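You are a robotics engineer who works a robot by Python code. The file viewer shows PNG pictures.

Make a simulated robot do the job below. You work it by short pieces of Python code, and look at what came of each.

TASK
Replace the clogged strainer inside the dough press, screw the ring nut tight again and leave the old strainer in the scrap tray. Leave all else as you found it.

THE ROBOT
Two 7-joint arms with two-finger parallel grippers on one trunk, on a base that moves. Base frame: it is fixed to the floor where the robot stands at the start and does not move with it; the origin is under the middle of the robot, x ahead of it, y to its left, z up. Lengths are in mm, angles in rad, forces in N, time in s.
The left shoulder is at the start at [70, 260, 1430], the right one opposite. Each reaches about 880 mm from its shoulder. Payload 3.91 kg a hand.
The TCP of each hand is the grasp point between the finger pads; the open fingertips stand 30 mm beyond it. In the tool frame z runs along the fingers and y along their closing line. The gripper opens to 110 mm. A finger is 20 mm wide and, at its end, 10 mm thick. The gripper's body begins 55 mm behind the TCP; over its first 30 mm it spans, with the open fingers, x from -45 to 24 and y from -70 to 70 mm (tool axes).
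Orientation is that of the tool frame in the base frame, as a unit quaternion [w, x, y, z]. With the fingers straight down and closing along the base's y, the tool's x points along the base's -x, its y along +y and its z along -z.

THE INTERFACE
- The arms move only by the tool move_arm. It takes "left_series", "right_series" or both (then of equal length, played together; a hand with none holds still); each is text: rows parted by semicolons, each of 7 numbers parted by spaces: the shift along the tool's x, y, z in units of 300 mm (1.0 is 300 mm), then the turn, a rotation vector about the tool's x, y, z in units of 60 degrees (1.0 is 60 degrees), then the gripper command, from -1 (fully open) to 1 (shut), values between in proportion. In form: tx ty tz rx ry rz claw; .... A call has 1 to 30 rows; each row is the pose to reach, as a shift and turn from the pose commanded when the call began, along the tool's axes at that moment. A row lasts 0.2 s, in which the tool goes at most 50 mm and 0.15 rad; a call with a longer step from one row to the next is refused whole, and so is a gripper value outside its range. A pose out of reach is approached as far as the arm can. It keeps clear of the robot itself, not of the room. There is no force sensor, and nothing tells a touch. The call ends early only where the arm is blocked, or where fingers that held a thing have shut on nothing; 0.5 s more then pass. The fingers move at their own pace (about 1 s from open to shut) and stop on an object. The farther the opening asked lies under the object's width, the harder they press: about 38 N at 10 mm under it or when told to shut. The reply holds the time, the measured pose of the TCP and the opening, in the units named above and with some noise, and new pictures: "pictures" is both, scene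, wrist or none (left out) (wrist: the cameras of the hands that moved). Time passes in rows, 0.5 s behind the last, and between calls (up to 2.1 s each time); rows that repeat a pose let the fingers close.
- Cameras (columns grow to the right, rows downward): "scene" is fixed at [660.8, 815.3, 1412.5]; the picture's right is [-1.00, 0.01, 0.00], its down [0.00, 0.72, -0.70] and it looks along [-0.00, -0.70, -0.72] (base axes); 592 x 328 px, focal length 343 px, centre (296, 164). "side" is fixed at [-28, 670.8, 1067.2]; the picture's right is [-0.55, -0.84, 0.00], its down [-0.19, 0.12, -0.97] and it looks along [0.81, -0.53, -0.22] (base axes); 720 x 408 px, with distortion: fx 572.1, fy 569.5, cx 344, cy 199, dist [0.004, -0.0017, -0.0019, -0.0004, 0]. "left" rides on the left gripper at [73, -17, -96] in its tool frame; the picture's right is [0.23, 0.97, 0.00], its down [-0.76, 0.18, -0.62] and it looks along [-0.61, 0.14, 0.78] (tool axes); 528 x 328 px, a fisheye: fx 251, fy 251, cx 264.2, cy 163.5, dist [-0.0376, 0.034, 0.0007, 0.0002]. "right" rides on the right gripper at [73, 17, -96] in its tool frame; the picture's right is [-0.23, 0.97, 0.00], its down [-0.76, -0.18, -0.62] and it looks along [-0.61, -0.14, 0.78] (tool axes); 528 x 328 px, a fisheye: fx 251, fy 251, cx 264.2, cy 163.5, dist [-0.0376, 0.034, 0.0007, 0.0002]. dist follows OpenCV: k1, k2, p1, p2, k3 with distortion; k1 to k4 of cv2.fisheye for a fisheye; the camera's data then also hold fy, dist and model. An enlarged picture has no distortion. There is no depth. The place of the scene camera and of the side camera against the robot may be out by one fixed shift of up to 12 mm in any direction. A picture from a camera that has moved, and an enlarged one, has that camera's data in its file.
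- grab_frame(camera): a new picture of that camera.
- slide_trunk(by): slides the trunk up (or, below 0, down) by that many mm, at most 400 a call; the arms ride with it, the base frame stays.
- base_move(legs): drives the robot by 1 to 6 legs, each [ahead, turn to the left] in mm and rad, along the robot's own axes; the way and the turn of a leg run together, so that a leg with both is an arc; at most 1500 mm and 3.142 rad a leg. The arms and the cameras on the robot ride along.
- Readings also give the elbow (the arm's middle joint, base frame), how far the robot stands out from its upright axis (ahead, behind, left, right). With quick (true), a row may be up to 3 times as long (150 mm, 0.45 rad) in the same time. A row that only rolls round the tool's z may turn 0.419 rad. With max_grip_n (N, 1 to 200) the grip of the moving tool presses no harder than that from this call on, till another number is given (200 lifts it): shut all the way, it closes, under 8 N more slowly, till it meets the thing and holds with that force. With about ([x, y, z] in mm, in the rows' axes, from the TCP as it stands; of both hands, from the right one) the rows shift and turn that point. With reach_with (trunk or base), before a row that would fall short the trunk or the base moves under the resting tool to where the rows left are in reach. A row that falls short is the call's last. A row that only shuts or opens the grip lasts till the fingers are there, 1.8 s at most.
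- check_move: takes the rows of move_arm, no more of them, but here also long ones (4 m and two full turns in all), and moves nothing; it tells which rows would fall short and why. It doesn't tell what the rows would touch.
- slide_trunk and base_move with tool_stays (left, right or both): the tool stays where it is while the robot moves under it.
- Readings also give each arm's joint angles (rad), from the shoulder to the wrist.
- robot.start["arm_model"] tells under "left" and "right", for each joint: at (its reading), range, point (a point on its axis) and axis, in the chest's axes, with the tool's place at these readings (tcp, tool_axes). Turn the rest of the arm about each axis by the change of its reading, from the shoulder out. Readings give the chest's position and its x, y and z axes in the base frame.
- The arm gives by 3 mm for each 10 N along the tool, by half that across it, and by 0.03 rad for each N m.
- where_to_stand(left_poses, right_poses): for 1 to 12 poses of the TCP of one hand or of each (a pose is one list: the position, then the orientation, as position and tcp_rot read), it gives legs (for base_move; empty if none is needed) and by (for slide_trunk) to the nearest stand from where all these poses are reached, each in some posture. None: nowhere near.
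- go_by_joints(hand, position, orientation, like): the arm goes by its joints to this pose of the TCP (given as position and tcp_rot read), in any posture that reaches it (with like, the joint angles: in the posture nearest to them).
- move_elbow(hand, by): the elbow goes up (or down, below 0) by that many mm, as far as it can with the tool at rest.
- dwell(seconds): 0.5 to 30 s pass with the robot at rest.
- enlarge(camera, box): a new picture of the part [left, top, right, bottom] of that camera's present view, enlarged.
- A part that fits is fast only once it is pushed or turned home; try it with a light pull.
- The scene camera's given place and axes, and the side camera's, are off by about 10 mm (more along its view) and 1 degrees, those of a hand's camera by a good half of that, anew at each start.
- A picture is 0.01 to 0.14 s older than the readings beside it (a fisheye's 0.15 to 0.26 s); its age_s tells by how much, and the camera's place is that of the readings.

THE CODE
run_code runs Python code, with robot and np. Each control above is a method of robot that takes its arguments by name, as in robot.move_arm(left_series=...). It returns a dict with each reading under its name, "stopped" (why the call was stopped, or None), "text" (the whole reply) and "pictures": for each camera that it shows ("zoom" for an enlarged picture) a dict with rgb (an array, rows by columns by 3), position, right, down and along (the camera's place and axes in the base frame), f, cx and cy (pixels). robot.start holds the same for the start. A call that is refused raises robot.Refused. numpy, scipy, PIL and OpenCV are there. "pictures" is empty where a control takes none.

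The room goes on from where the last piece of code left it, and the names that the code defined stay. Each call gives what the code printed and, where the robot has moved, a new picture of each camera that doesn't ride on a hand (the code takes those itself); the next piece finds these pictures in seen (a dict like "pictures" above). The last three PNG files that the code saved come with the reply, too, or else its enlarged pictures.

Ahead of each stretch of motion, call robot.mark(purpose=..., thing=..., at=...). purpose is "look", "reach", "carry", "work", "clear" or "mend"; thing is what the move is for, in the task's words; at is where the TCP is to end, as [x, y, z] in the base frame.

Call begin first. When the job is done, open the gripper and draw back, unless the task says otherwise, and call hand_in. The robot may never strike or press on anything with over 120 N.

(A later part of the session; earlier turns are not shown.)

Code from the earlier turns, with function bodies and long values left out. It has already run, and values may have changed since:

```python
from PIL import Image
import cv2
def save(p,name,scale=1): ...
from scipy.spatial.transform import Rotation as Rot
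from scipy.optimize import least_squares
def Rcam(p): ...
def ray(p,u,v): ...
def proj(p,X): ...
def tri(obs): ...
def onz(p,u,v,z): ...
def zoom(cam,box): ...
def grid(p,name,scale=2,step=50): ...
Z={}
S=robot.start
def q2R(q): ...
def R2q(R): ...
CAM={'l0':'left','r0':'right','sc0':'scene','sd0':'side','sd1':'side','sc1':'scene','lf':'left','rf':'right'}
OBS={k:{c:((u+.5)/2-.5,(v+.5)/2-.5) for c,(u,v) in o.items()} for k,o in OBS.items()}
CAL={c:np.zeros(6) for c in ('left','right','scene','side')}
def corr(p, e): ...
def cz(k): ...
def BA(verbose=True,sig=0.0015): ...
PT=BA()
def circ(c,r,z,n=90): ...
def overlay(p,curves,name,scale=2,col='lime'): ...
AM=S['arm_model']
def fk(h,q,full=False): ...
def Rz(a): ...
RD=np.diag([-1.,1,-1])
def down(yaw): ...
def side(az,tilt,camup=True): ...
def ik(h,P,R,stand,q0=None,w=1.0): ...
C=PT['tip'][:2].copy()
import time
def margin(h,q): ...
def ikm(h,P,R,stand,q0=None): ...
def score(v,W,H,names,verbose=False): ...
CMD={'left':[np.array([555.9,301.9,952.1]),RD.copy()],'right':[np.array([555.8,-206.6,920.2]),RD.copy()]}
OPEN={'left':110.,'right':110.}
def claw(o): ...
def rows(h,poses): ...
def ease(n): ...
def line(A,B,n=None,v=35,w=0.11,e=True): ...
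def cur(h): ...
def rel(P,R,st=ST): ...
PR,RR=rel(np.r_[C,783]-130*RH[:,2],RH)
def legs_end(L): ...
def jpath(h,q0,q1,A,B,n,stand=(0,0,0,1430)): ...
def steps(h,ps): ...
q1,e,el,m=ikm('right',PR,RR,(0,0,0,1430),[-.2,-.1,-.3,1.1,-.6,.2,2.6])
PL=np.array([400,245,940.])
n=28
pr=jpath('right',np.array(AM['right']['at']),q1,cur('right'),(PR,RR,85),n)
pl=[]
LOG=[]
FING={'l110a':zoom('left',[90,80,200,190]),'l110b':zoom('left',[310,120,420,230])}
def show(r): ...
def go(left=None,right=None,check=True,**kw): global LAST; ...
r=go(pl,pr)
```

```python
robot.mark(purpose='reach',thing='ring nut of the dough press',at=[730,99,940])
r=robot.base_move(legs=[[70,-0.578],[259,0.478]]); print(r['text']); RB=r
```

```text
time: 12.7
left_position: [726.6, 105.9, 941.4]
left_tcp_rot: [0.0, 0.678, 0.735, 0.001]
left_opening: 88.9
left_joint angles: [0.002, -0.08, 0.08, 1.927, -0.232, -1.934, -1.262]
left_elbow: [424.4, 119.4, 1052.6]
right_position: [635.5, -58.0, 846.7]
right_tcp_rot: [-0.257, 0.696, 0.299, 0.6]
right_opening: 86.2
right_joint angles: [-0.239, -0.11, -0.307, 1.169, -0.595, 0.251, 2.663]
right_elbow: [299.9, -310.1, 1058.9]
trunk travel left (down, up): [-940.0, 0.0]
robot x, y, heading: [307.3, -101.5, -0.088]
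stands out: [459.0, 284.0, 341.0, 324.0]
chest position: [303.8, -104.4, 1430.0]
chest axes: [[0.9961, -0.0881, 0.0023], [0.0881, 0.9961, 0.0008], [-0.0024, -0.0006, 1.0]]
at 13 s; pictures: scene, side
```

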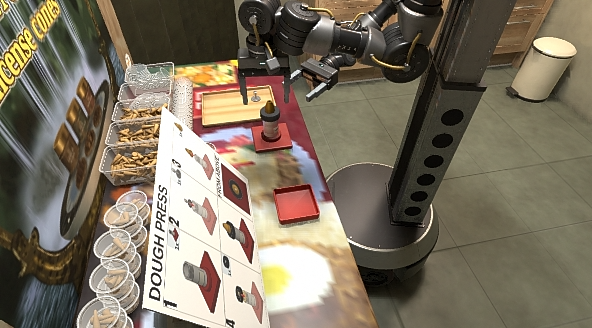

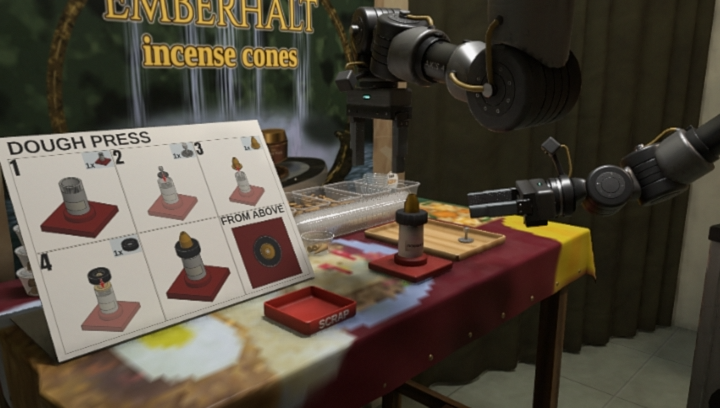

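```python
READ={}
def snap(key,cam,X=None,half=45,r=None):
    f=robot.grab_frame(camera=cam)['pictures'][cam]; Z[key+'f']=f; CAM[key+'f']=cam
    if X is None: return f
    u,v=proj(corr(f,CAL[cam]),X)[0]; H,W=f['rgb'].shape[:2]
    hx,hy=(half,half) if cam in('left','right') else (half,half*H/W)
    box=[max(0,u-hx),max(0,v-hy),min(W,u+hx),min(H,v+hy)]
    Z[key]=zoom(cam,box); CAM[key]=cam; READ[key]=LAST; return Z[key]
LAST=RB
snap('l1','left',[*C,810],60); snap('r1','right',[*C,810],75)
save(Z['l1'],'a.png',2); save(Z['r1'],'b.png',2)
Image.fromarray(np.vstack([Z['l1f']['rgb'],Z['r1f']['rgb']])).resize((1056,1312),Image.LANCZOS).save('c.png')
for k in ('l1','l1f','r1','r1f'): print(k,{a:v for a,v in Z[k].items() if a!='rgb'}, (proj(cz(k),PT['tip'])+.5)*2-.5)
```

```text
l1 {'position': array([ 702.3,  175.5, 1038.5]), 'right': array([0.952, 0.306, 0.002]), 'down': array([ 0.238, -0.746,  0.622]), 'along': array([ 0.192, -0.592, -0.783]), 'f': 1026.3, 'cx': 360.7, 'cy': 370.9, 'age_s': 0.207} [[519.682 775.325]]
l1f {'position': array([ 702.3,  175.5, 1038.5]), 'right': array([0.952, 0.306, 0.002]), 'down': array([ 0.238, -0.746,  0.622]), 'along': array([ 0.192, -0.592, -0.783]), 'f': 251.0, 'cx': 264.2, 'cy': 163.5, 'fy': 251.0, 'dist': array([-0.038,  0.034,  0.001,  0.   ]), 'model': 'fisheye', 'age_s': 0.207} [[479.625 335.547]]
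r1 {'position': array([ 589.7, -133.3,  933.7]), 'right': array([ 0.683, -0.695, -0.224]), 'down': array([-0.631, -0.407, -0.661]), 'along': array([ 0.368,  0.593, -0.716]), 'f': 731.1, 'cx': 219.5, 'cy': 523.3, 'age_s': 0.234} [[446.816 288.992]]
r1f {'position': array([ 589.7, -133.3,  933.7]), 'right': array([ 0.683, -0.695, -0.224]), 'down': array([-0.631, -0.407, -0.661]), 'along': array([ 0.368,  0.593, -0.716]), 'f': 251.0, 'cx': 264.2, 'cy': 163.5, 'fy': 251.0, 'dist': array([-0.038,  0.034,  0.001,  0.   ]), 'model': 'fisheye', 'age_s': 0.234} [[531.201  89.024]]
at 13 s; pictures: a.png, b.png, c.png
```

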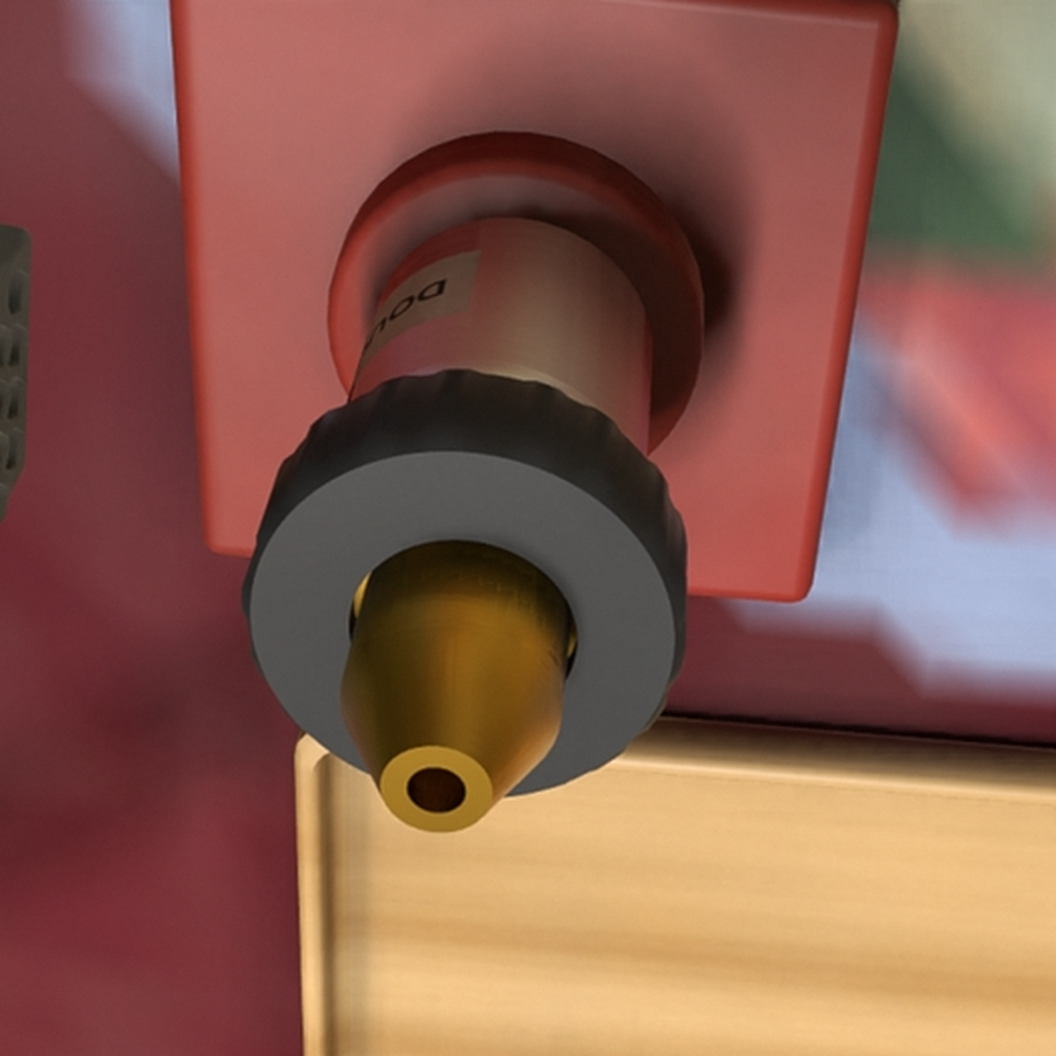

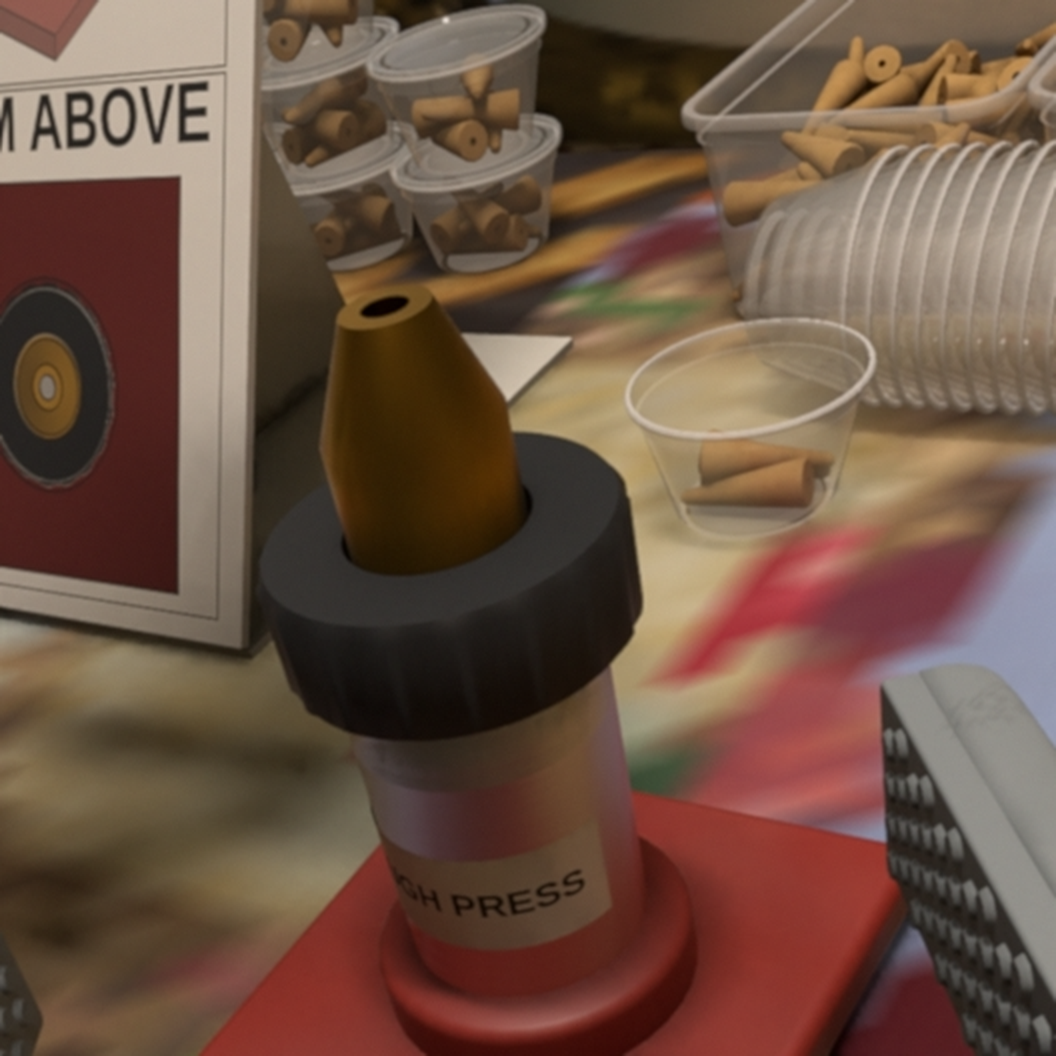

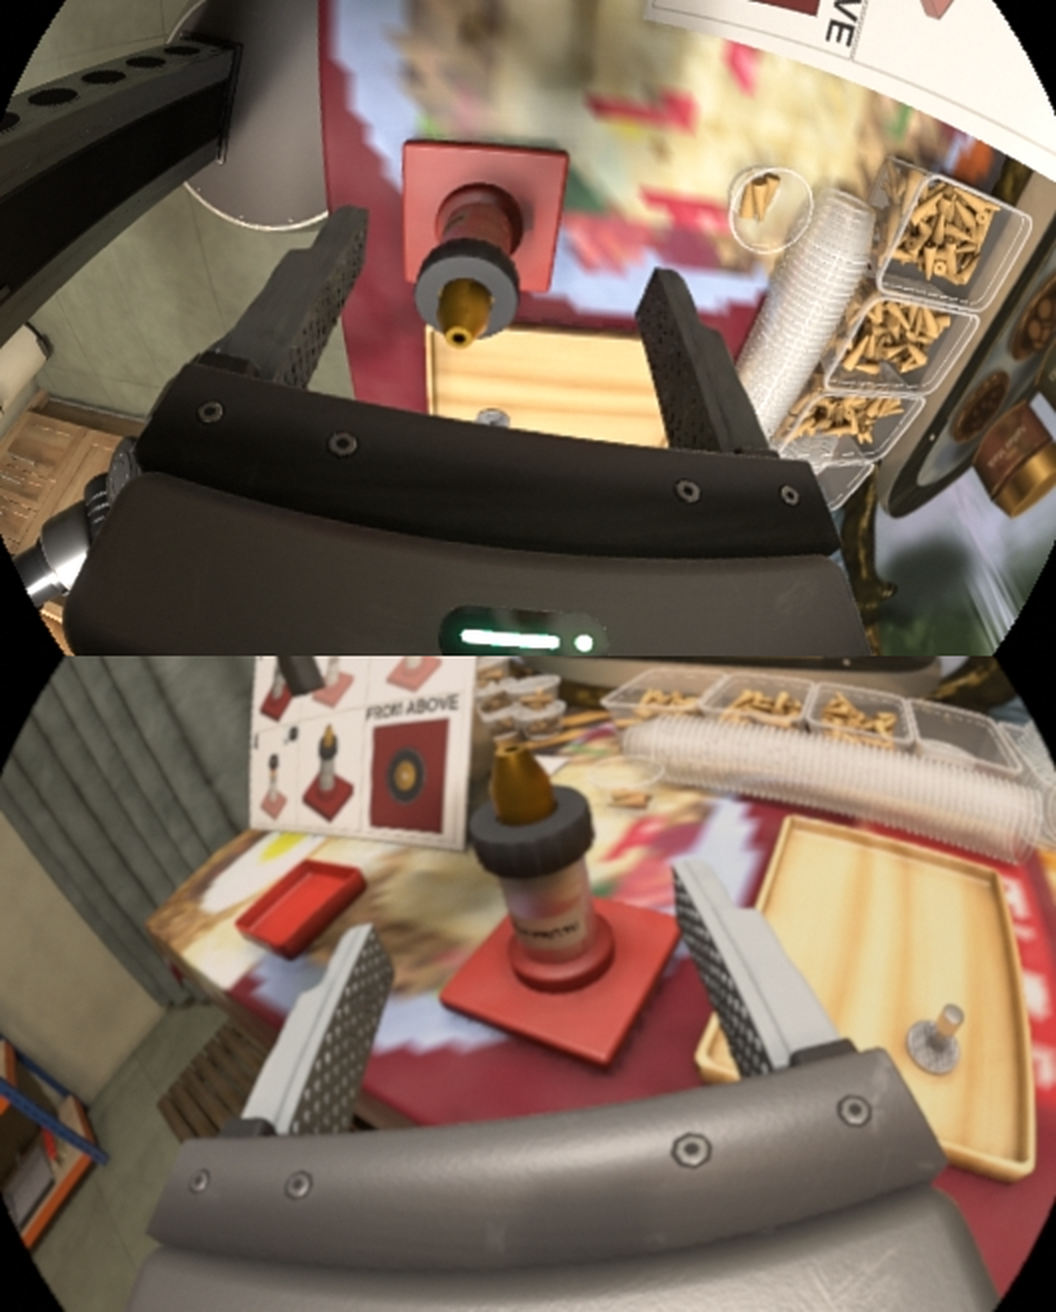

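```python
snap('r1s','right',PT['knob']+[-8,0,-12],32); snap('l1b','left',[C[0]-9,C[1],740],55); snap('r1b','right',[C[0]-9,C[1],735],75)
Z['sd2']=zoom('side',[330,100,560,290]);CAM['sd2']='side'; Z['sc2']=zoom('scene',[220,55,350,150]);CAM['sc2']='scene'
robot.mark(purpose='reach',thing='ring nut of the dough press',at=[727,106,900])
r=robot.slide_trunk(by=-40); print(r['text']); LAST=r; RT=r
snap('l2','left',[C[0]-9,C[1],800],75); snap('r2','right',[C[0]-9,C[1],790],90); snap('r2s','right',PT['knob']+[-8,0,-12],32)
save(Z['l2'],'a.png',2); save(Z['r2'],'b.png',2)
Image.fromarray(np.vstack([np.hstack([Z['r1s']['rgb'],Z['r2s']['rgb']]),np.hstack([Z['l1b']['rgb'],Z['r1b']['rgb']])])).save('c.png')
```

```text
time: 13.8
left_position: [727.0, 105.9, 900.7]
left_tcp_rot: [0.0, 0.677, 0.736, 0.0]
left_opening: 88.9
left_joint angles: [0.002, -0.082, 0.082, 1.929, -0.237, -1.932, -1.26]
left_elbow: [428.5, 120.3, 1012.1]
right_position: [636.6, -59.8, 808.2]
right_tcp_rot: [-0.256, 0.697, 0.299, 0.599]
right_opening: 86.2
right_joint angles: [-0.239, -0.108, -0.307, 1.168, -0.593, 0.253, 2.663]
right_elbow: [297.0, -313.6, 1020.8]
trunk travel left (down, up): [-900.0, 40.0]
robot x, y, heading: [307.2, -101.5, -0.086]
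stands out: [461.0, 284.0, 341.0, 323.0]
chest position: [307.5, -102.3, 1390.9]
chest axes: [[0.9962, -0.0874, 0.0005], [0.0874, 0.9962, 0.0002], [-0.0005, -0.0001, 1.0]]
at 14 s; pictures: scene, side, a.png, b.png, c.png
```

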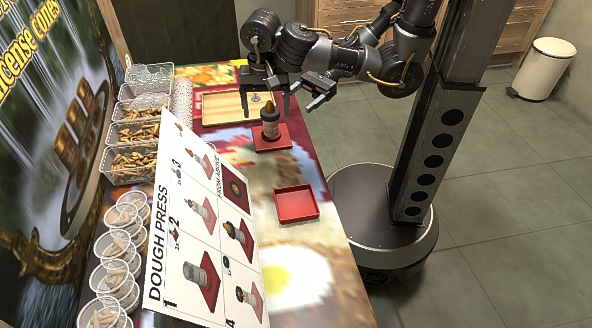

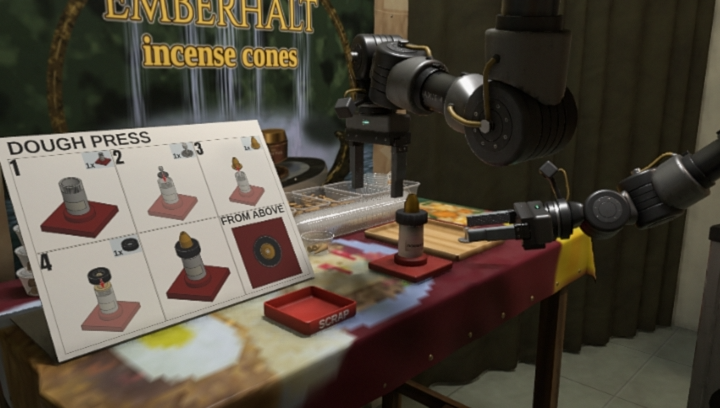

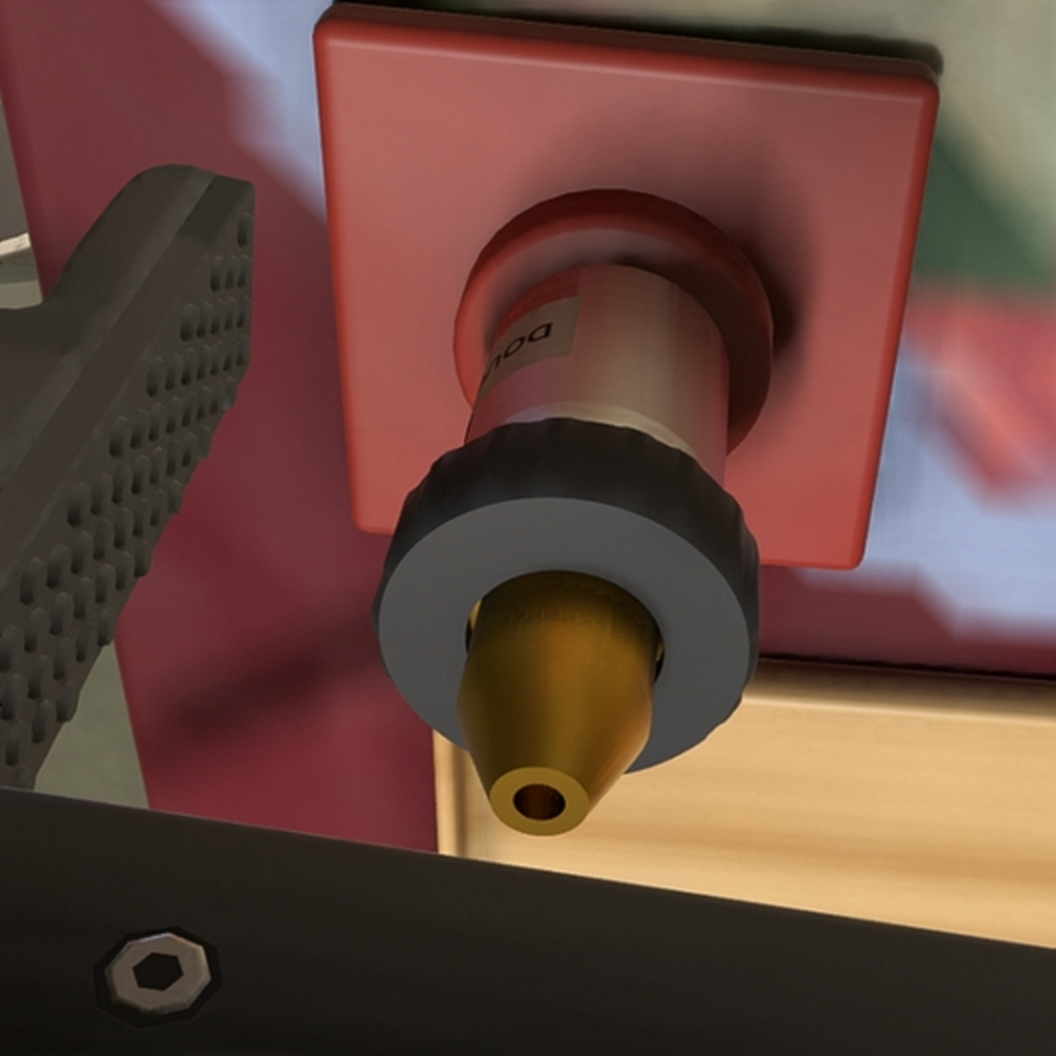

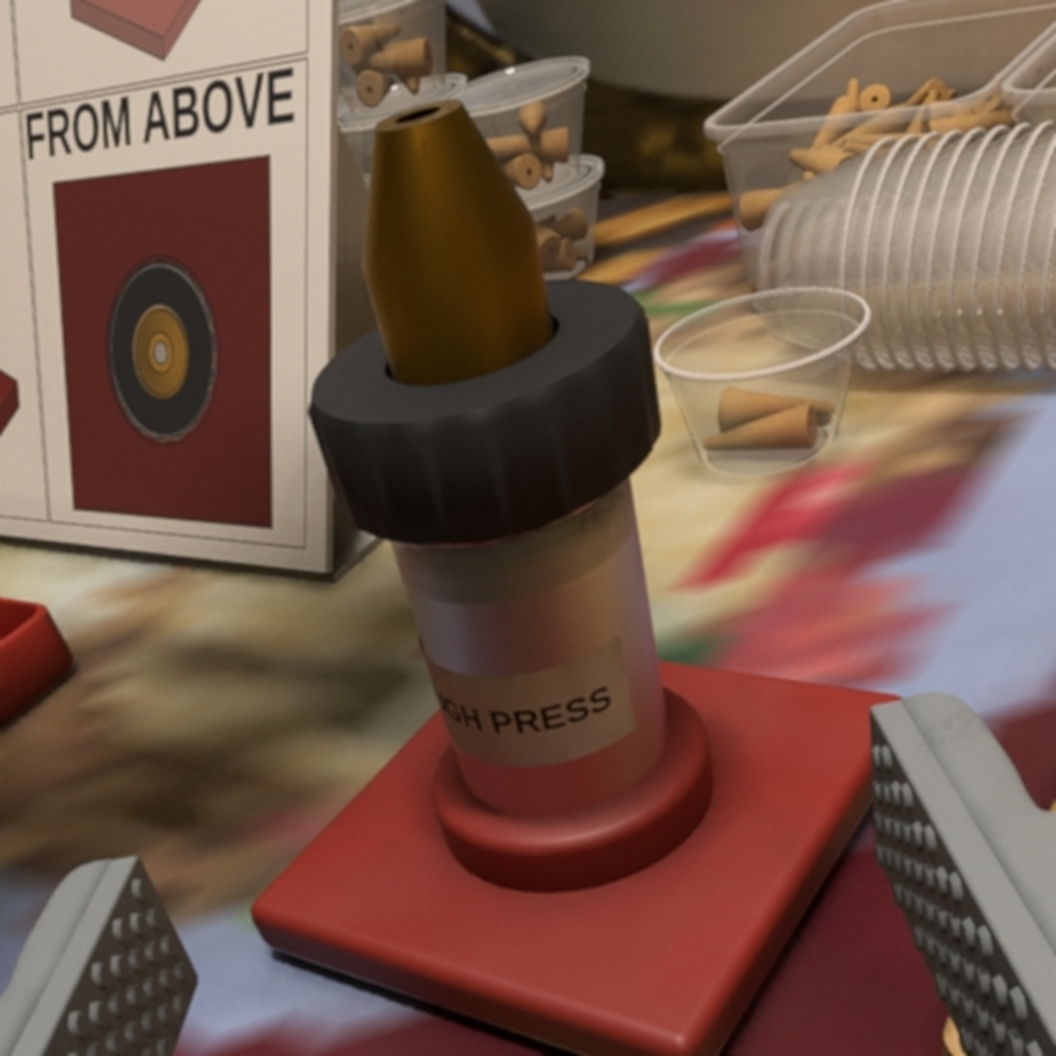

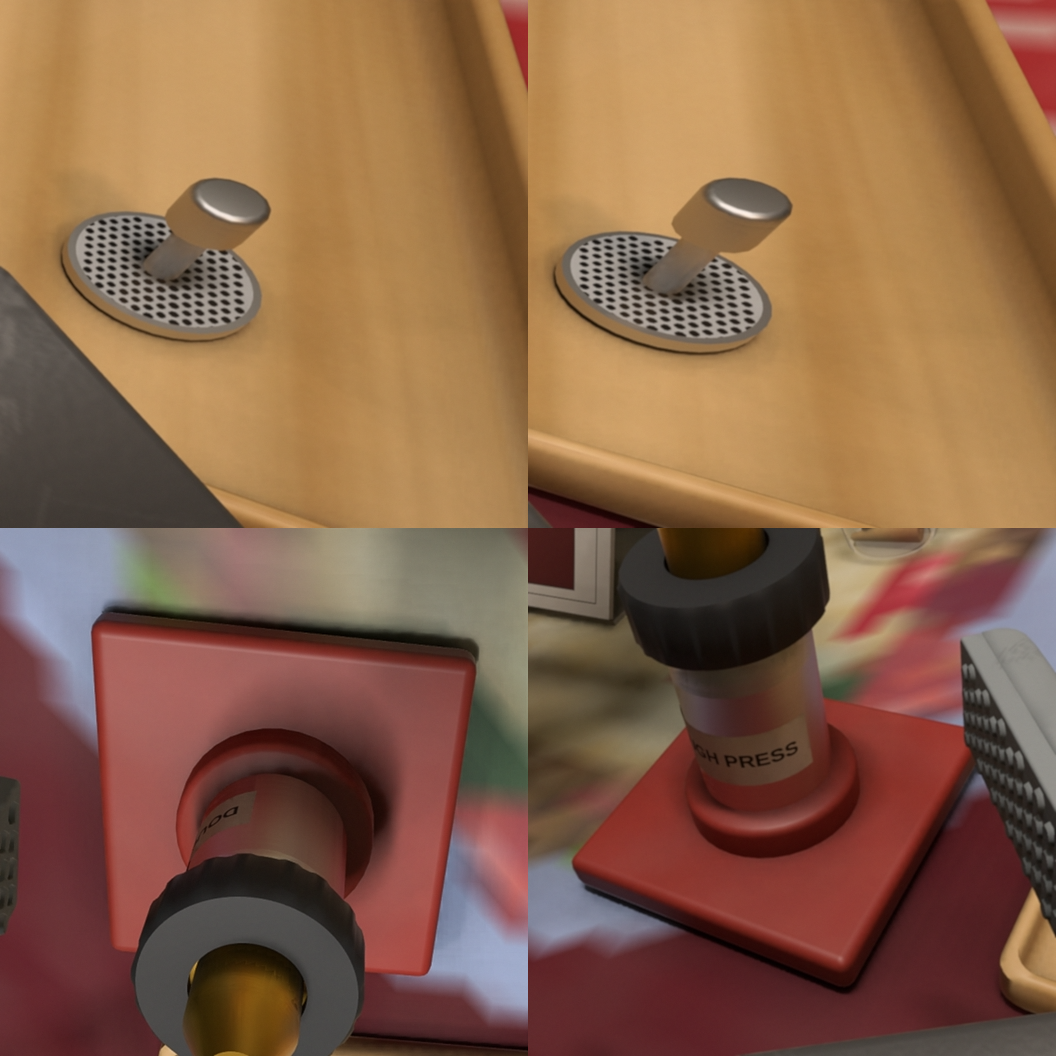

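```python
FING['l89a']=zoom('left',[150,90,210,150]);FING['l89b']=zoom('left',[295,120,355,180])
FING['r86a']=zoom('right',[158,120,218,180]);FING['r86b']=zoom('right',[315,88,375,148])
Image.fromarray(np.vstack([np.hstack([FING['l89a']['rgb'],FING['l89b']['rgb']]),np.hstack([FING['r86a']['rgb'],FING['r86b']['rgb']])])).save('a.png')
Z['sd3']=zoom('side',[330,130,540,270]);CAM['sd3']='side'; Z['sc3']=zoom('scene',[225,70,335,140]);CAM['sc3']='scene'
save(Z['sd3'],'b.png',2);save(Z['sc3'],'c.png',2)
for k,rd,h in (('l2',RT,'left'),('r2',RT,'right'),('l1',RB,'left'),('r1',RB,'right'),('l0',S,'left'),('r0',S,'right')):
    R=q2R(rd[h+'_tcp_rot']); print(k,R.T@(Z[k]['position']-rd[h+'_position']),(Rcam(Z[k])@R).round(4).tolist())
```

```text
l2 [ 74.456 -16.751 -96.5  ] [[0.2273, 0.9738, -0.0018], [-0.7633, 0.177, -0.6213], [-0.6048, 0.1426, 0.7835]]
r2 [ 71.953  16.005 -95.73 ] [[-0.2279, 0.9737, 0.0014], [-0.763, -0.1776, -0.6215], [-0.6048, -0.1427, 0.7835]]
l1 [ 71.463 -18.472 -97.03 ] [[0.2282, 0.9735, -0.0002], [-0.762, 0.1785, -0.6226], [-0.6061, 0.1422, 0.7826]]
r1 [ 73.296  18.786 -98.038] [[-0.2277, 0.9737, 0.0004], [-0.7611, -0.1777, -0.6238], [-0.6074, -0.1423, 0.7816]]
l0 [ 72.9 -16.8 -97.1] [[0.2283, 0.9736, 0.0016], [-0.761, 0.1795, -0.6234], [-0.6072, 0.1411, 0.7819]]
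r0 [ 73.6  14.4 -95.7] [[-0.2258, 0.9742, -0.0005], [-0.7617, -0.1768, -0.6234], [-0.6074, -0.1404, 0.7819]]
at 14 s; pictures: a.png, b.png, c.png
```

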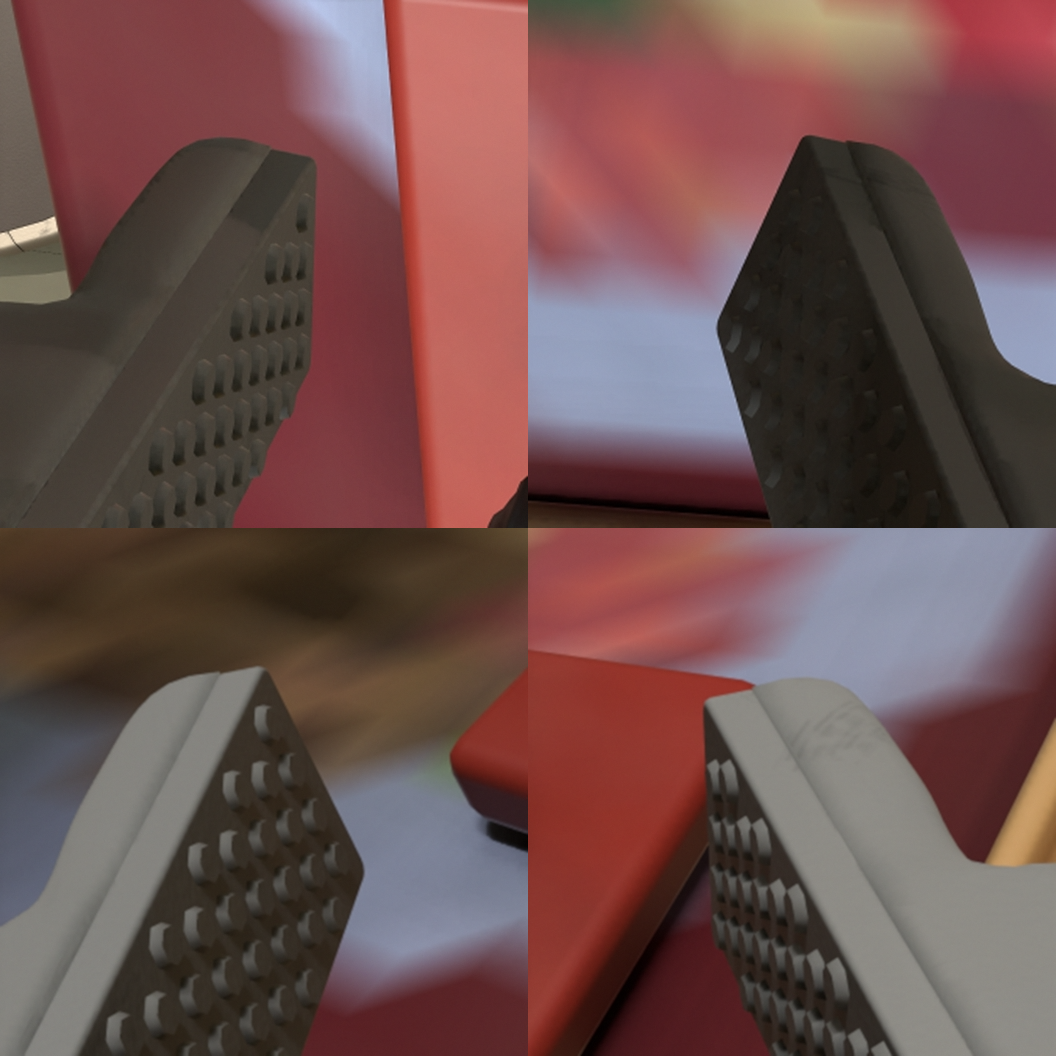

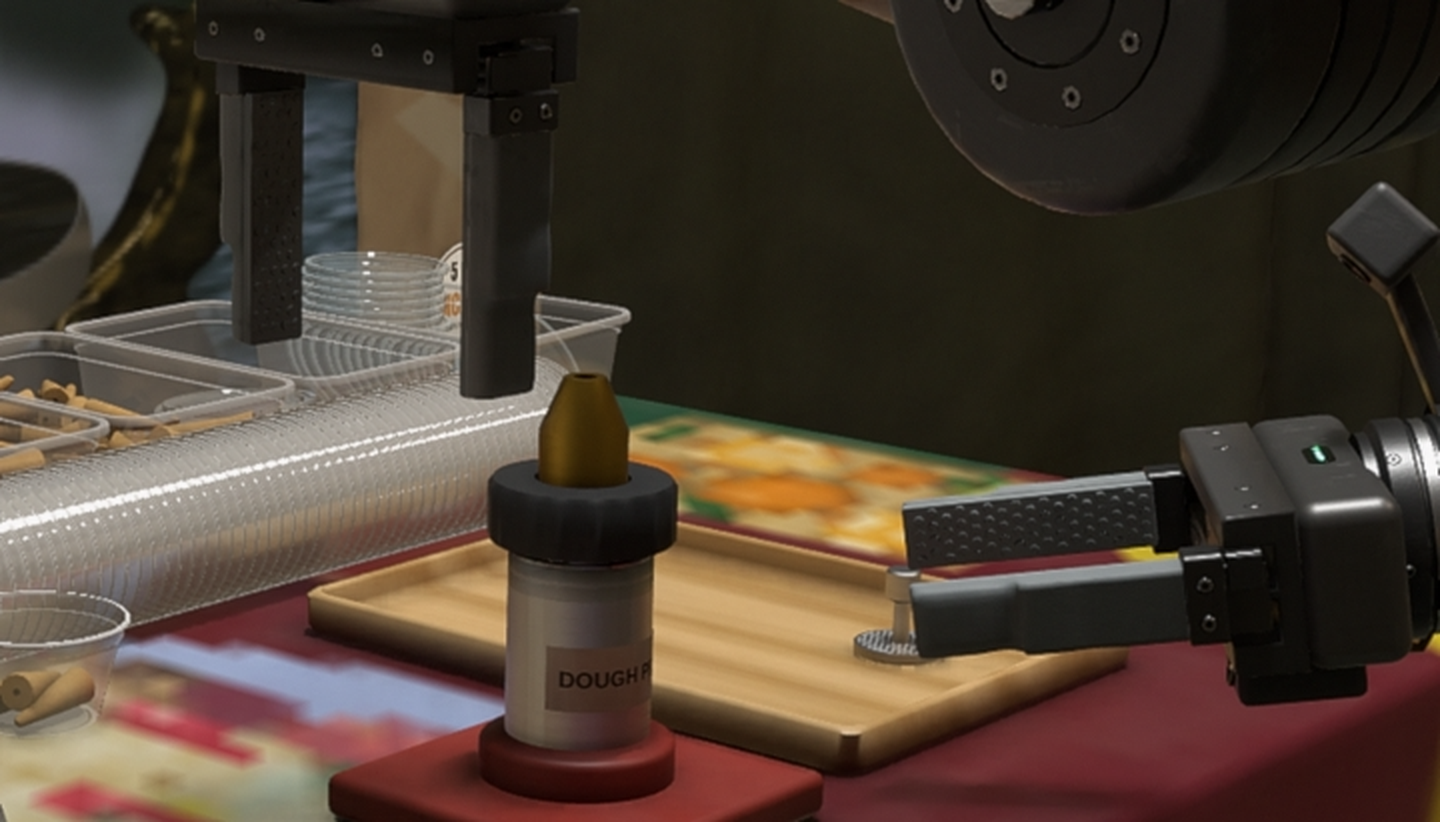

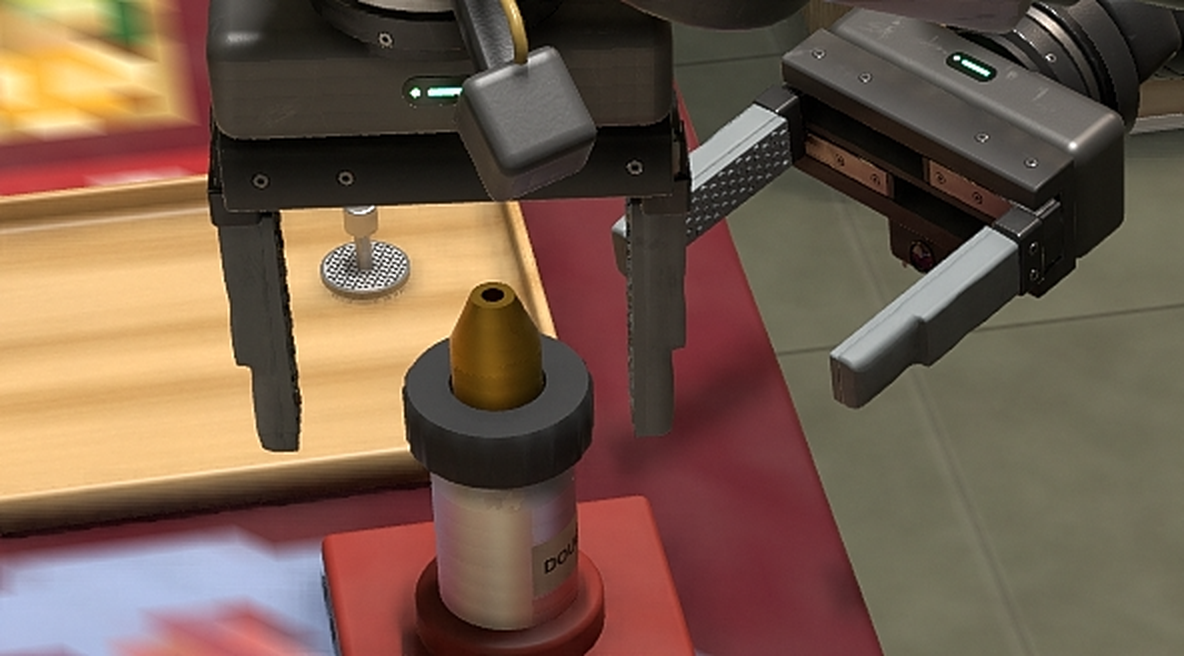

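```python
def mnom(h):
    s=1 if h=='left' else -1
    rt=np.array([0.2275*s,0.9738,0]);rt/=np.linalg.norm(rt); hz=np.array([-rt[1],rt[0],0]); al=hz*np.sqrt(1-.7825**2)+[0,0,.7825]
    return np.array([73,-17.05*s,-96.3]),np.array([rt,np.cross(al,rt),al])
def toolpose(p,h):
    pn,M=mnom(h); R=Rot.from_matrix(Rcam(p).T@M).as_matrix(); return np.array(p['position'])-R@pn,R
def intool(p,h):
    q=dict(p); q['position'],(q['right'],q['down'],q['along'])=mnom(h); return q
for k in ('l0','l1','l2','r0','r1','r2'):
    P,R=toolpose(Z[k],CAM[k]); print(k,P,Rot.from_matrix(R@RD.T).as_rotvec().round(4),R[:,2].round(4).tolist())
H=lambda u,v:((u+.5)/2-.5,(v+.5)/2-.5)
# finger corners: (hand,picture,opening,sx,sy,u,v)
FO=[('left','l110a',110,1,-1,402,165),('left','l110a',110,-1,-1,403,265),('left','l110b',110,1,1,132,106),('left','l110b',110,-1,1,84,197),
('left','l89a',88.9,1,-1,316,157),('left','l89a',88.9,-1,-1,310,368),('left','l89b',88.9,1,1,805-528,134),('left','l89b',88.9,-1,1,716-528,326),
('right','r86a',86.2,1,-1,263,665-528),('right','r86a',86.2,-1,-1,365,870-528),('right','r86b',86.2,1,1,704-528,700-528)]
OBS['tip'].update({'l1':H(436.5,789),'l2':H(539,801),'r1':H(384,306),'r2':H(416,115)})
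OBS['knob'].update({'r1s':(229,201),'r2s':(748-528,200)})
OBS['disc'].update({'r1s':(163,269),'r2s':(664-528,283)})
OBS['bA'].update({'l1b':(96,628-528),'l2':H(320,36),'r1b':(575-528,861-528),'r2':H(256,911)})
OBS['bB'].update({'l1b':(115,947-528),'l2':H(359,529),'r1b':(846-528,968-528),'r2':H(682,1044)})
OBS['bC'].update({'l1b':(472,669-528),'l2':H(932,96)})
# hand points seen by the fixed cameras: (hand pose key, cam key, opening, sx, sy,u,v)
HO=[('r2','sd3',86.2,1,1,*H(904,508)),('r2','sd3',86.2,-1,1,*H(910,570)),('l2','sd3',88.9,-1,1,*H(301,337)),('l2','sc3',88.9,1,1,*H(297,450)),('l2','sc3',88.9,1,-1,*H(636,436)),('r2','sc3',86.2,1,-1,*H(831,353))]
# circle edge points: name -> (centre point name, z0, r0, [(pic,u,v)])
CO={'nuttop':['tip',827,27,[('l1',*H(*uv)) for uv in [(455,451),(250,605),(672,640),(515,796),(300,505),(620,527)]]+[('l2',*H(*uv)) for uv in [(555,497),(379,625),(750,660),(630,772),(463,749)]]],
    'nuthole':['tip',827,14.5,[('l1',*H(*uv)) for uv in [(458,539),(349,620),(577,638)]]+[('l2',*H(*uv)) for uv in [(558,570),(466,632),(664,650)]]+[('r1',*H(*uv)) for uv in [(342,548),(400,575),(531,502)]]+[('r2',*H(*uv)) for uv in [(386,372),(425,385),(558,325)]]]}
ODO=np.zeros(3); FG=np.array([10,0.5,30.])
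PRE={'l0','r0','lf','rf'}
def odo(p,o):
    R=Rz(o[2]); q=dict(p); q['position']=R@(np.array(p['position'])-[300,-100,0])+[300+o[0],-100+o[1],0]
    for a in ('right','down','along'): q[a]=R@p[a]
    return q
def cz(k):
    p=corr(Z[k],CAL[CAM[k]]); return odo(p,ODO) if k in PRE else p
def cdir(p,u,v):
    o,d=ray(p,u,v); return np.linalg.solve(Rcam(p).T,d)
def BA2():
    global ODO,FG
    cams=list(CAL); names=list(OBS); cn=list(CO)
    D={(n,c):cdir(Z[c],*uv) for n in names for c,uv in OBS[n].items()}
    DF=[cdir(FING[f[1]],f[5],f[6]) for f in FO]; DH=[cdir(Z[f[1]],f[5],f[6]) for f in HO]
    DC={n:[cdir(Z[c],u,v) for c,u,v in CO[n][3]] for n in cn}
    used={c for n in names for c in OBS[n]}|{f[1] for f in HO}|{c for n in cn for c,u,v in CO[n][3]}
    TP={f[0]:toolpose(Z[f[0]],CAM[f[0]]) for f in HO}
    def ang(p,d,X):
        w=Rcam(p)@(X-p['position']); return w/np.linalg.norm(w)-d/np.linalg.norm(d)
    nP=len(names)
    def res(x):
        E={c:x[6*i:6*i+6] for i,c in enumerate(cams)}; o=x[24:27]; g=x[27:30]; P=dict(zip(names,x[30:30+3*nP].reshape(-1,3))); CC=dict(zip(cn,x[30+3*nP:].reshape(-1,2))); out=[]
        cp={k:corr(Z[k],E[CAM[k]]) for k in used}
        for k in PRE&used: cp[k]=odo(cp[k],o)
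        for (n,c),d in D.items():
            dist=np.linalg.norm(P[n]-cp[c]['position']); s=np.hypot(0.001,(0.2 if n in('tip','knob','disc') else 0.9)/dist)
            if c[:2] in('l1','r1'): s=np.hypot(s,0.5/dist)
            out+=list(ang(cp[c],d,P[n])/s)
        tc={h:corr(intool(Z[h[0]+'2'],h),E[h]) for h in('left','right')}
        for f,d in zip(FO,DF): out+=list(ang(tc[f[0]],d,np.array([f[3]*g[0],f[4]*(f[2]/2+g[1]),g[2]]))/0.0015)
        for f,d in zip(HO,DH):
            Pt,Rt=TP[f[0]]; out+=list(ang(cp[f[1]],d,Pt+Rt@np.array([f[3]*g[0],f[4]*(f[2]/2+g[1]),g[2]]))/0.001)
        for n in cn:
            z,rad=CC[n]
            for (c,u,v),d in zip(CO[n][3],DC[n]):
                w=Rcam(cp[c]).T@d; X=cp[c]['position']+w*(z-cp[c]['position'][2])/w[2]
                out.append((np.linalg.norm(X[:2]-P[CO[n][0]][:2])-rad)/(0.6 if c[:2] in('l1','r1') else 0.35))
        out.append((CC['nuttop'][0]-CC['nuthole'][0])/0.1)
        for c in cams:
            s=(4,0.007) if c in('left','right') else (10,0.015)
            out+=list(E[c][:3]/s[0])+list(E[c][3:]/s[1])
        out+=list(o/[8,8,0.01])+list((g-[10,0.5,30])/[0.7,0.7,0.5])
        return np.array(out)
    x0=np.r_[np.concatenate([CAL[c] for c in cams]),ODO,FG,np.ravel([PT[n] for n in names]),np.ravel([CO[n][1:3] for n in cn])]
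    s=least_squares(res,x0,x_scale='jac',max_nfev=15)
    sd=np.sqrt(np.diag(np.linalg.inv(s.jac.T@s.jac)))
    for i,c in enumerate(cams): CAL[c]=s.x[6*i:6*i+6]; print(c,CAL[c],sd[6*i:6*i+6])
    ODO=s.x[24:27];FG=s.x[27:30]; print('cost',s.cost,len(s.fun),'odo',ODO,sd[24:27],'finger',FG)
    for i,n in enumerate(names): PT[n]=s.x[30+3*i:33+3*i]; print(n,PT[n].round(1),sd[30+3*i:33+3*i].round(1),tri([(cz(c),*uv) for c,uv in OBS[n].items()])[1])
    for i,n in enumerate(cn): CO[n][1:3]=s.x[30+3*nP+2*i:32+3*nP+2*i]; print(n,CO[n][1:3])
    k=3*len(D); print('finger res',np.linalg.norm(s.fun[k:k+3*(len(FO)+len(HO))].reshape(-1,3),axis=1).round(1))
BA2()
```

```text
l0 [555.911 301.981 952.972] [-0.001 -0.001  0.001] [0.0013, -0.0013, -1.0]
l1 [725.368 104.289 942.114] [ 0.002  0.    -1.489] [0.0014, 0.0017, -1.0]
l2 [727.276 107.577 900.775] [ 0.003  0.001 -1.488] [0.0012, 0.0021, -1.0]
r0 [ 556.029 -207.797  919.571] [ 0.    -0.001  0.002] [0.001, 0.0002, -1.0]
r1 [635.455 -60.447 847.141] [ 1.592  0.683 -1.849] [0.681, 0.717, -0.1491]
r2 [636.127 -58.594 807.24 ] [ 1.592  0.682 -1.85 ] [0.6817, 0.7163, -0.1491]
left [  4.892   3.288 -10.74    0.015   0.006   0.002] [0.312 0.491 0.766 0.002 0.002 0.001]
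right [ 1.416 -1.198  1.643  0.001  0.    -0.008] [0.424 0.518 0.724 0.002 0.002 0.002]
scene [ 2.895 -2.109 -0.32   0.003  0.005 -0.016] [3.515 3.046 3.747 0.003 0.004 0.004]
side [ 7.505 -0.897 -8.156  0.008 -0.005 -0.004] [4.316 4.65  4.195 0.005 0.004 0.004]
cost 231.6790981337162 288 odo [-1.149  1.734 -0.002] [0.646 1.461 0.003] finger [ 9.755  1.105 28.56 ]
tip [723.7  30.2 860.1] [0.2 0.3 0.4] [0.6, 0.8, 1.3, 1.0, 3.5, 1.0, 1.6, 0.1]
knob [ 787.9 -172.8  754. ] [1.1 0.5 0.8] [0.2, 0.6, 0.3, 0.9, 2.1, 0.7]
disc [ 788.  -172.8  727.9] [1.  0.5 0.9] [0.5, 0.7, 0.2, 0.6, 2.1, 1.4]
bA [660.2  70.7 733. ] [0.5 0.5 0.6] [0.9, 1.4, 0.6, 0.3, 1.6, 1.6, 1.9, 1.1]
bB [682.6 -33.4 733.1] [0.5 0.6 0.7] [0.4, 0.4, 0.6, 1.7, 2.0, 2.6, 2.3]
bC [765.9  92.4 731.3] [0.8 1.  1.6] [0.5, 1.0, 2.1, 1.4]
tA [ 742.3 -240.5  734.4] [1.4 1.2 1.3] [0.4, 1.7, 0.5, 1.3]
tB [705.7 -67.6 734.1] [2.6 3.3 2.6] [0.3, 0.3]
tC [939.6 -19.4 732.3] [2.3 2.8 2.3] [0.8, 0.8]
tD [ 975.2 -191.6  733.5] [2.9 3.6 2.6] [0.2, 0.2]
sA [590.7 318.3 737.2] [1.3 1.1 1.8] [1.0, 1.3, 1.8]
sB [610.  225.7 739.5] [1.2 1.2 1.8] [0.8, 0.7, 1.3]
sC [706.4 244.2 738.3] [1.4 1.1 1.7] [0.7, 0.5, 0.5]
sD [687.4 338.3 737.2] [1.5 1.  1.7] [0.3, 0.3, 0.4]
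nuttop [np.float64(828.9623327176698), np.float64(26.761515750802563)]
nuthole [np.float64(828.9982898234935), np.float64(14.61337923426608)]
finger res [0.3 0.7 1.6 0.5 0.8 0.6 0.7 0.2 1.3 1.3 1.2 1.4 1.2 1.3 0.2 1.1 1.9]
at 14 s; pictures: none, as the robot has not moved
```

```python
import re
def stopof(k):
    if CAM[k] not in('left','right'): return None
    if k in('lf','rf'): return k[0]+'0'
    return re.match(r'[lr]\d+',k).group(0)
READ['l0']=S;READ['r0']=S
SE={}
def shift(p,e):
    q=dict(p); R=cv2.Rodrigues(np.array(e[3:],float))[0]; q['position']=np.array(p['position'])+e[:3]
    for a in ('right','down','along'): q[a]=R@p[a]
    return q
def prior(st):
    h=CAM[st]; P,R=toolpose(Z[st],h); rd=READ[st]
    return np.r_[(np.array(rd[h+'_position'])-P)/2,Rot.from_matrix(q2R(rd[h+'_tcp_rot'])@R.T).as_rotvec()/2]
def cz(k):
    p=corr(Z[k],CAL[CAM[k]]); st=stopof(k)
    if st: p=shift(p,SE[st] if st in SE else prior(st))
    return p
def BA3(quiet=False):
    global FG
    cams=list(CAL); names=list(OBS); cn=list(CO)
    D={(n,c):cdir(Z[c],*uv) for n in names for c,uv in OBS[n].items()}
    DF=[cdir(FING[f[1]],f[5],f[6]) for f in FO]; DH=[cdir(Z[f[1]],f[5],f[6]) for f in HO]
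    DC={n:[cdir(Z[c],u,v) for c,u,v in CO[n][3]] for n in cn}
    used={c for n in names for c in OBS[n]}|{f[1] for f in HO}|{c for n in cn for c,u,v in CO[n][3]}
    so={k:stopof(k) for k in used}; sts=sorted({s for s in so.values() if s}|{f[0] for f in HO}); pri={s:prior(s) for s in sts}
    TP={f[0]:toolpose(Z[f[0]],CAM[f[0]]) for f in HO}
    def ang(p,d,X):
        w=Rcam(p)@(X-p['position']); return w/np.linalg.norm(w)-d/np.linalg.norm(d)
    nP=len(names); nC=len(cn); i0=27+3*nP+2*nC
    def res(x):
        E={c:x[6*i:6*i+6] for i,c in enumerate(cams)}; g=x[24:27]; P=dict(zip(names,x[27:27+3*nP].reshape(-1,3))); CC=dict(zip(cn,x[27+3*nP:i0].reshape(-1,2))); se=dict(zip(sts,x[i0:].reshape(-1,6))); out=[]
        cp={k:corr(Z[k],E[CAM[k]]) for k in used}
        for k in used:
            if so[k]: cp[k]=shift(cp[k],se[so[k]])
        for (n,c),d in D.items():
            dist=np.linalg.norm(P[n]-cp[c]['position']); s=np.hypot(0.001,(0.15 if n in('tip','knob','disc') else 1.0)/dist)
            out+=list(ang(cp[c],d,P[n])/s)
        tc={h:corr(intool(Z[h[0]+'2'],h),E[h]) for h in('left','right')}
        for f,d in zip(FO,DF): out+=list(ang(tc[f[0]],d,np.array([f[3]*g[0],f[4]*(f[2]/2+g[1]),g[2]]))/0.0015)
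        for f,d in zip(HO,DH):
            Pt,Rt=TP[f[0]]; out+=list(ang(cp[f[1]],d,Pt+se[f[0]][:3]+Rt@np.array([f[3]*g[0],f[4]*(f[2]/2+g[1]),g[2]]))/0.001)
        for n in cn:
            z,rad=CC[n]
            for (c,u,v),d in zip(CO[n][3],DC[n]):
                w=Rcam(cp[c]).T@d; X=cp[c]['position']+w*(z-cp[c]['position'][2])/w[2]
                out.append((np.linalg.norm(X[:2]-P[CO[n][0]][:2])-rad)/0.3)
        out.append((CC['nuttop'][0]-CC['nuthole'][0])/0.1)
        for c in cams:
            s=(np.array([4,4,7]),0.008) if c in('left','right') else (np.array([10,10,16]),0.015)
            out+=list(E[c][:3]/s[0])+list(E[c][3:]/s[1])
        for s in sts: out+=list((se[s]-pri[s])/np.array([.7,.7,.7,.001,.001,.001])/(2 if s[1:] in('0','1') else 1))
        out+=list((g-[10,0.7,30])/[0.7,0.5,0.5])
        return np.array(out)
    x0=np.r_[np.concatenate([CAL[c] for c in cams]),FG,np.ravel([PT[n] for n in names]),np.ravel([CO[n][1:3] for n in cn]),np.ravel([SE.get(s,pri[s]) for s in sts])]
    s=least_squares(res,x0,x_scale='jac',max_nfev=6)
    sd=np.sqrt(np.diag(np.linalg.inv(s.jac.T@s.jac)))
    for i,c in enumerate(cams): CAL[c]=s.x[6*i:6*i+6]; print(c,CAL[c],sd[6*i:6*i+6])
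    FG=s.x[24:27]; print('cost',s.cost,len(s.fun),'finger',FG)
    for st,e in zip(sts,s.x[i0:].reshape(-1,6)): SE[st]=e; print(st,(e-pri[st]),'tool',toolpose(Z[st],CAM[st])[0]+e[:3])
    for i,n in enumerate(names): PT[n]=s.x[27+3*i:30+3*i]; print(n,PT[n].round(1),sd[27+3*i:30+3*i].round(1),tri([(cz(c),*uv) for c,uv in OBS[n].items()])[1])
    for i,n in enumerate(cn): CO[n][1:3]=s.x[27+3*nP+2*i:29+3*nP+2*i]; print(n,CO[n][1:3])
    k=3*len(D); print('finger res',np.linalg.norm(s.fun[k:k+3*(len(FO)+len(HO))].reshape(-1,3),axis=1).round(1))
t=time.time();BA3();print(time.time()-t)
```

```text
left [ 5.479  1.101 -8.578  0.007  0.002  0.   ] [0.501 0.597 0.933 0.003 0.003 0.002]
right [ 1.692 -2.671  2.682 -0.003 -0.002 -0.009] [0.526 0.677 0.934 0.004 0.003 0.002]
scene [ 5.942 -1.918  7.461  0.004  0.    -0.014] [3.698 3.42  4.605 0.004 0.004 0.004]
side [ 8.247  0.433 -0.918  0.009 -0.005 -0.002] [4.158 4.835 5.116 0.005 0.004 0.004]
cost 28.42126998866523 321 finger [ 9.744  0.791 29.802]
l0 [ 0.75  -0.541 -0.476  0.    -0.    -0.001] tool [556.555 301.349 952.06 ]
l1 [ 1.6    1.73  -1.138  0.001  0.     0.001] tool [727.584 106.824 940.62 ]
l2 [-0.024 -0.192  0.272  0.    -0.     0.   ] tool [727.114 106.546 901.01 ]
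r0 [-1.212  0.567  1.089 -0.    -0.001  0.001] tool [ 555.052 -205.982  920.925]
r1 [ 2.63  -0.087 -0.193  0.    -0.001 -0.001] tool [638.108 -59.311 846.728]
r2 [-0.865 -0.176 -0.088  0.     0.     0.   ] tool [635.499 -59.373 807.633]
tip [724.   30.4 859.9] [0.5 0.6 0.7] [0.4, 0.2, 0.7, 0.4, 0.3, 0.4, 0.2, 0.2]
knob [ 788.8 -172.   754.2] [1.2 0.9 1.1] [0.1, 0.2, 0.3, 0.4, 0.2, 0.3]
disc [ 789.1 -172.2  728.2] [1.2 0.9 1.2] [0.3, 0.2, 0.0, 0.3, 0.2, 0.3]
bA [661.3  70.5 733.4] [0.7 0.7 0.9] [0.8, 0.2, 0.7, 0.3, 0.9, 0.9, 0.2, 0.4]
bB [683.7 -33.  733.7] [0.7 0.8 1. ] [0.4, 0.3, 0.6, 0.6, 0.4, 1.0, 1.1]
bC [766.1  92.1 732.2] [1.  1.1 1.7] [0.6, 0.8, 0.4, 0.8]
tA [ 743.8 -240.2  734.6] [1.6 1.6 1.7] [0.6, 1.6, 0.3, 1.2]
tB [707.4 -67.9 734. ] [2.8 3.5 2.8] [0.4, 0.4]
tC [939.2 -19.8 733.2] [2.6 2.9 2.4] [0.7, 0.7]
tD [ 974.4 -189.9  736.1] [3.2 3.8 2.9] [0.6, 0.6]
sA [592.4 316.1 737.6] [1.3 1.3 2. ] [1.0, 1.1, 1.6]
sB [611.5 224.4 739.9] [1.3 1.3 1.9] [0.6, 0.6, 1.1]
sC [707.1 242.7 739.1] [1.5 1.3 1.9] [0.7, 0.6, 0.7]
sD [688.3 336.  737.9] [1.5 1.3 2. ] [0.3, 0.1, 0.3]
nuttop [np.float64(829.011276495372), np.float64(26.870845498709187)]
nuthole [np.float64(828.9913370546923), np.float64(14.45843327636281)]
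finger res [0.7 0.2 0.8 0.4 0.3 0.6 0.5 0.3 0.2 0.2 0.3 0.9 0.7 0.5 0.3 0.9 1.1]
1.2241432666778564
at 14 s; pictures: none, as the robot has not moved
```

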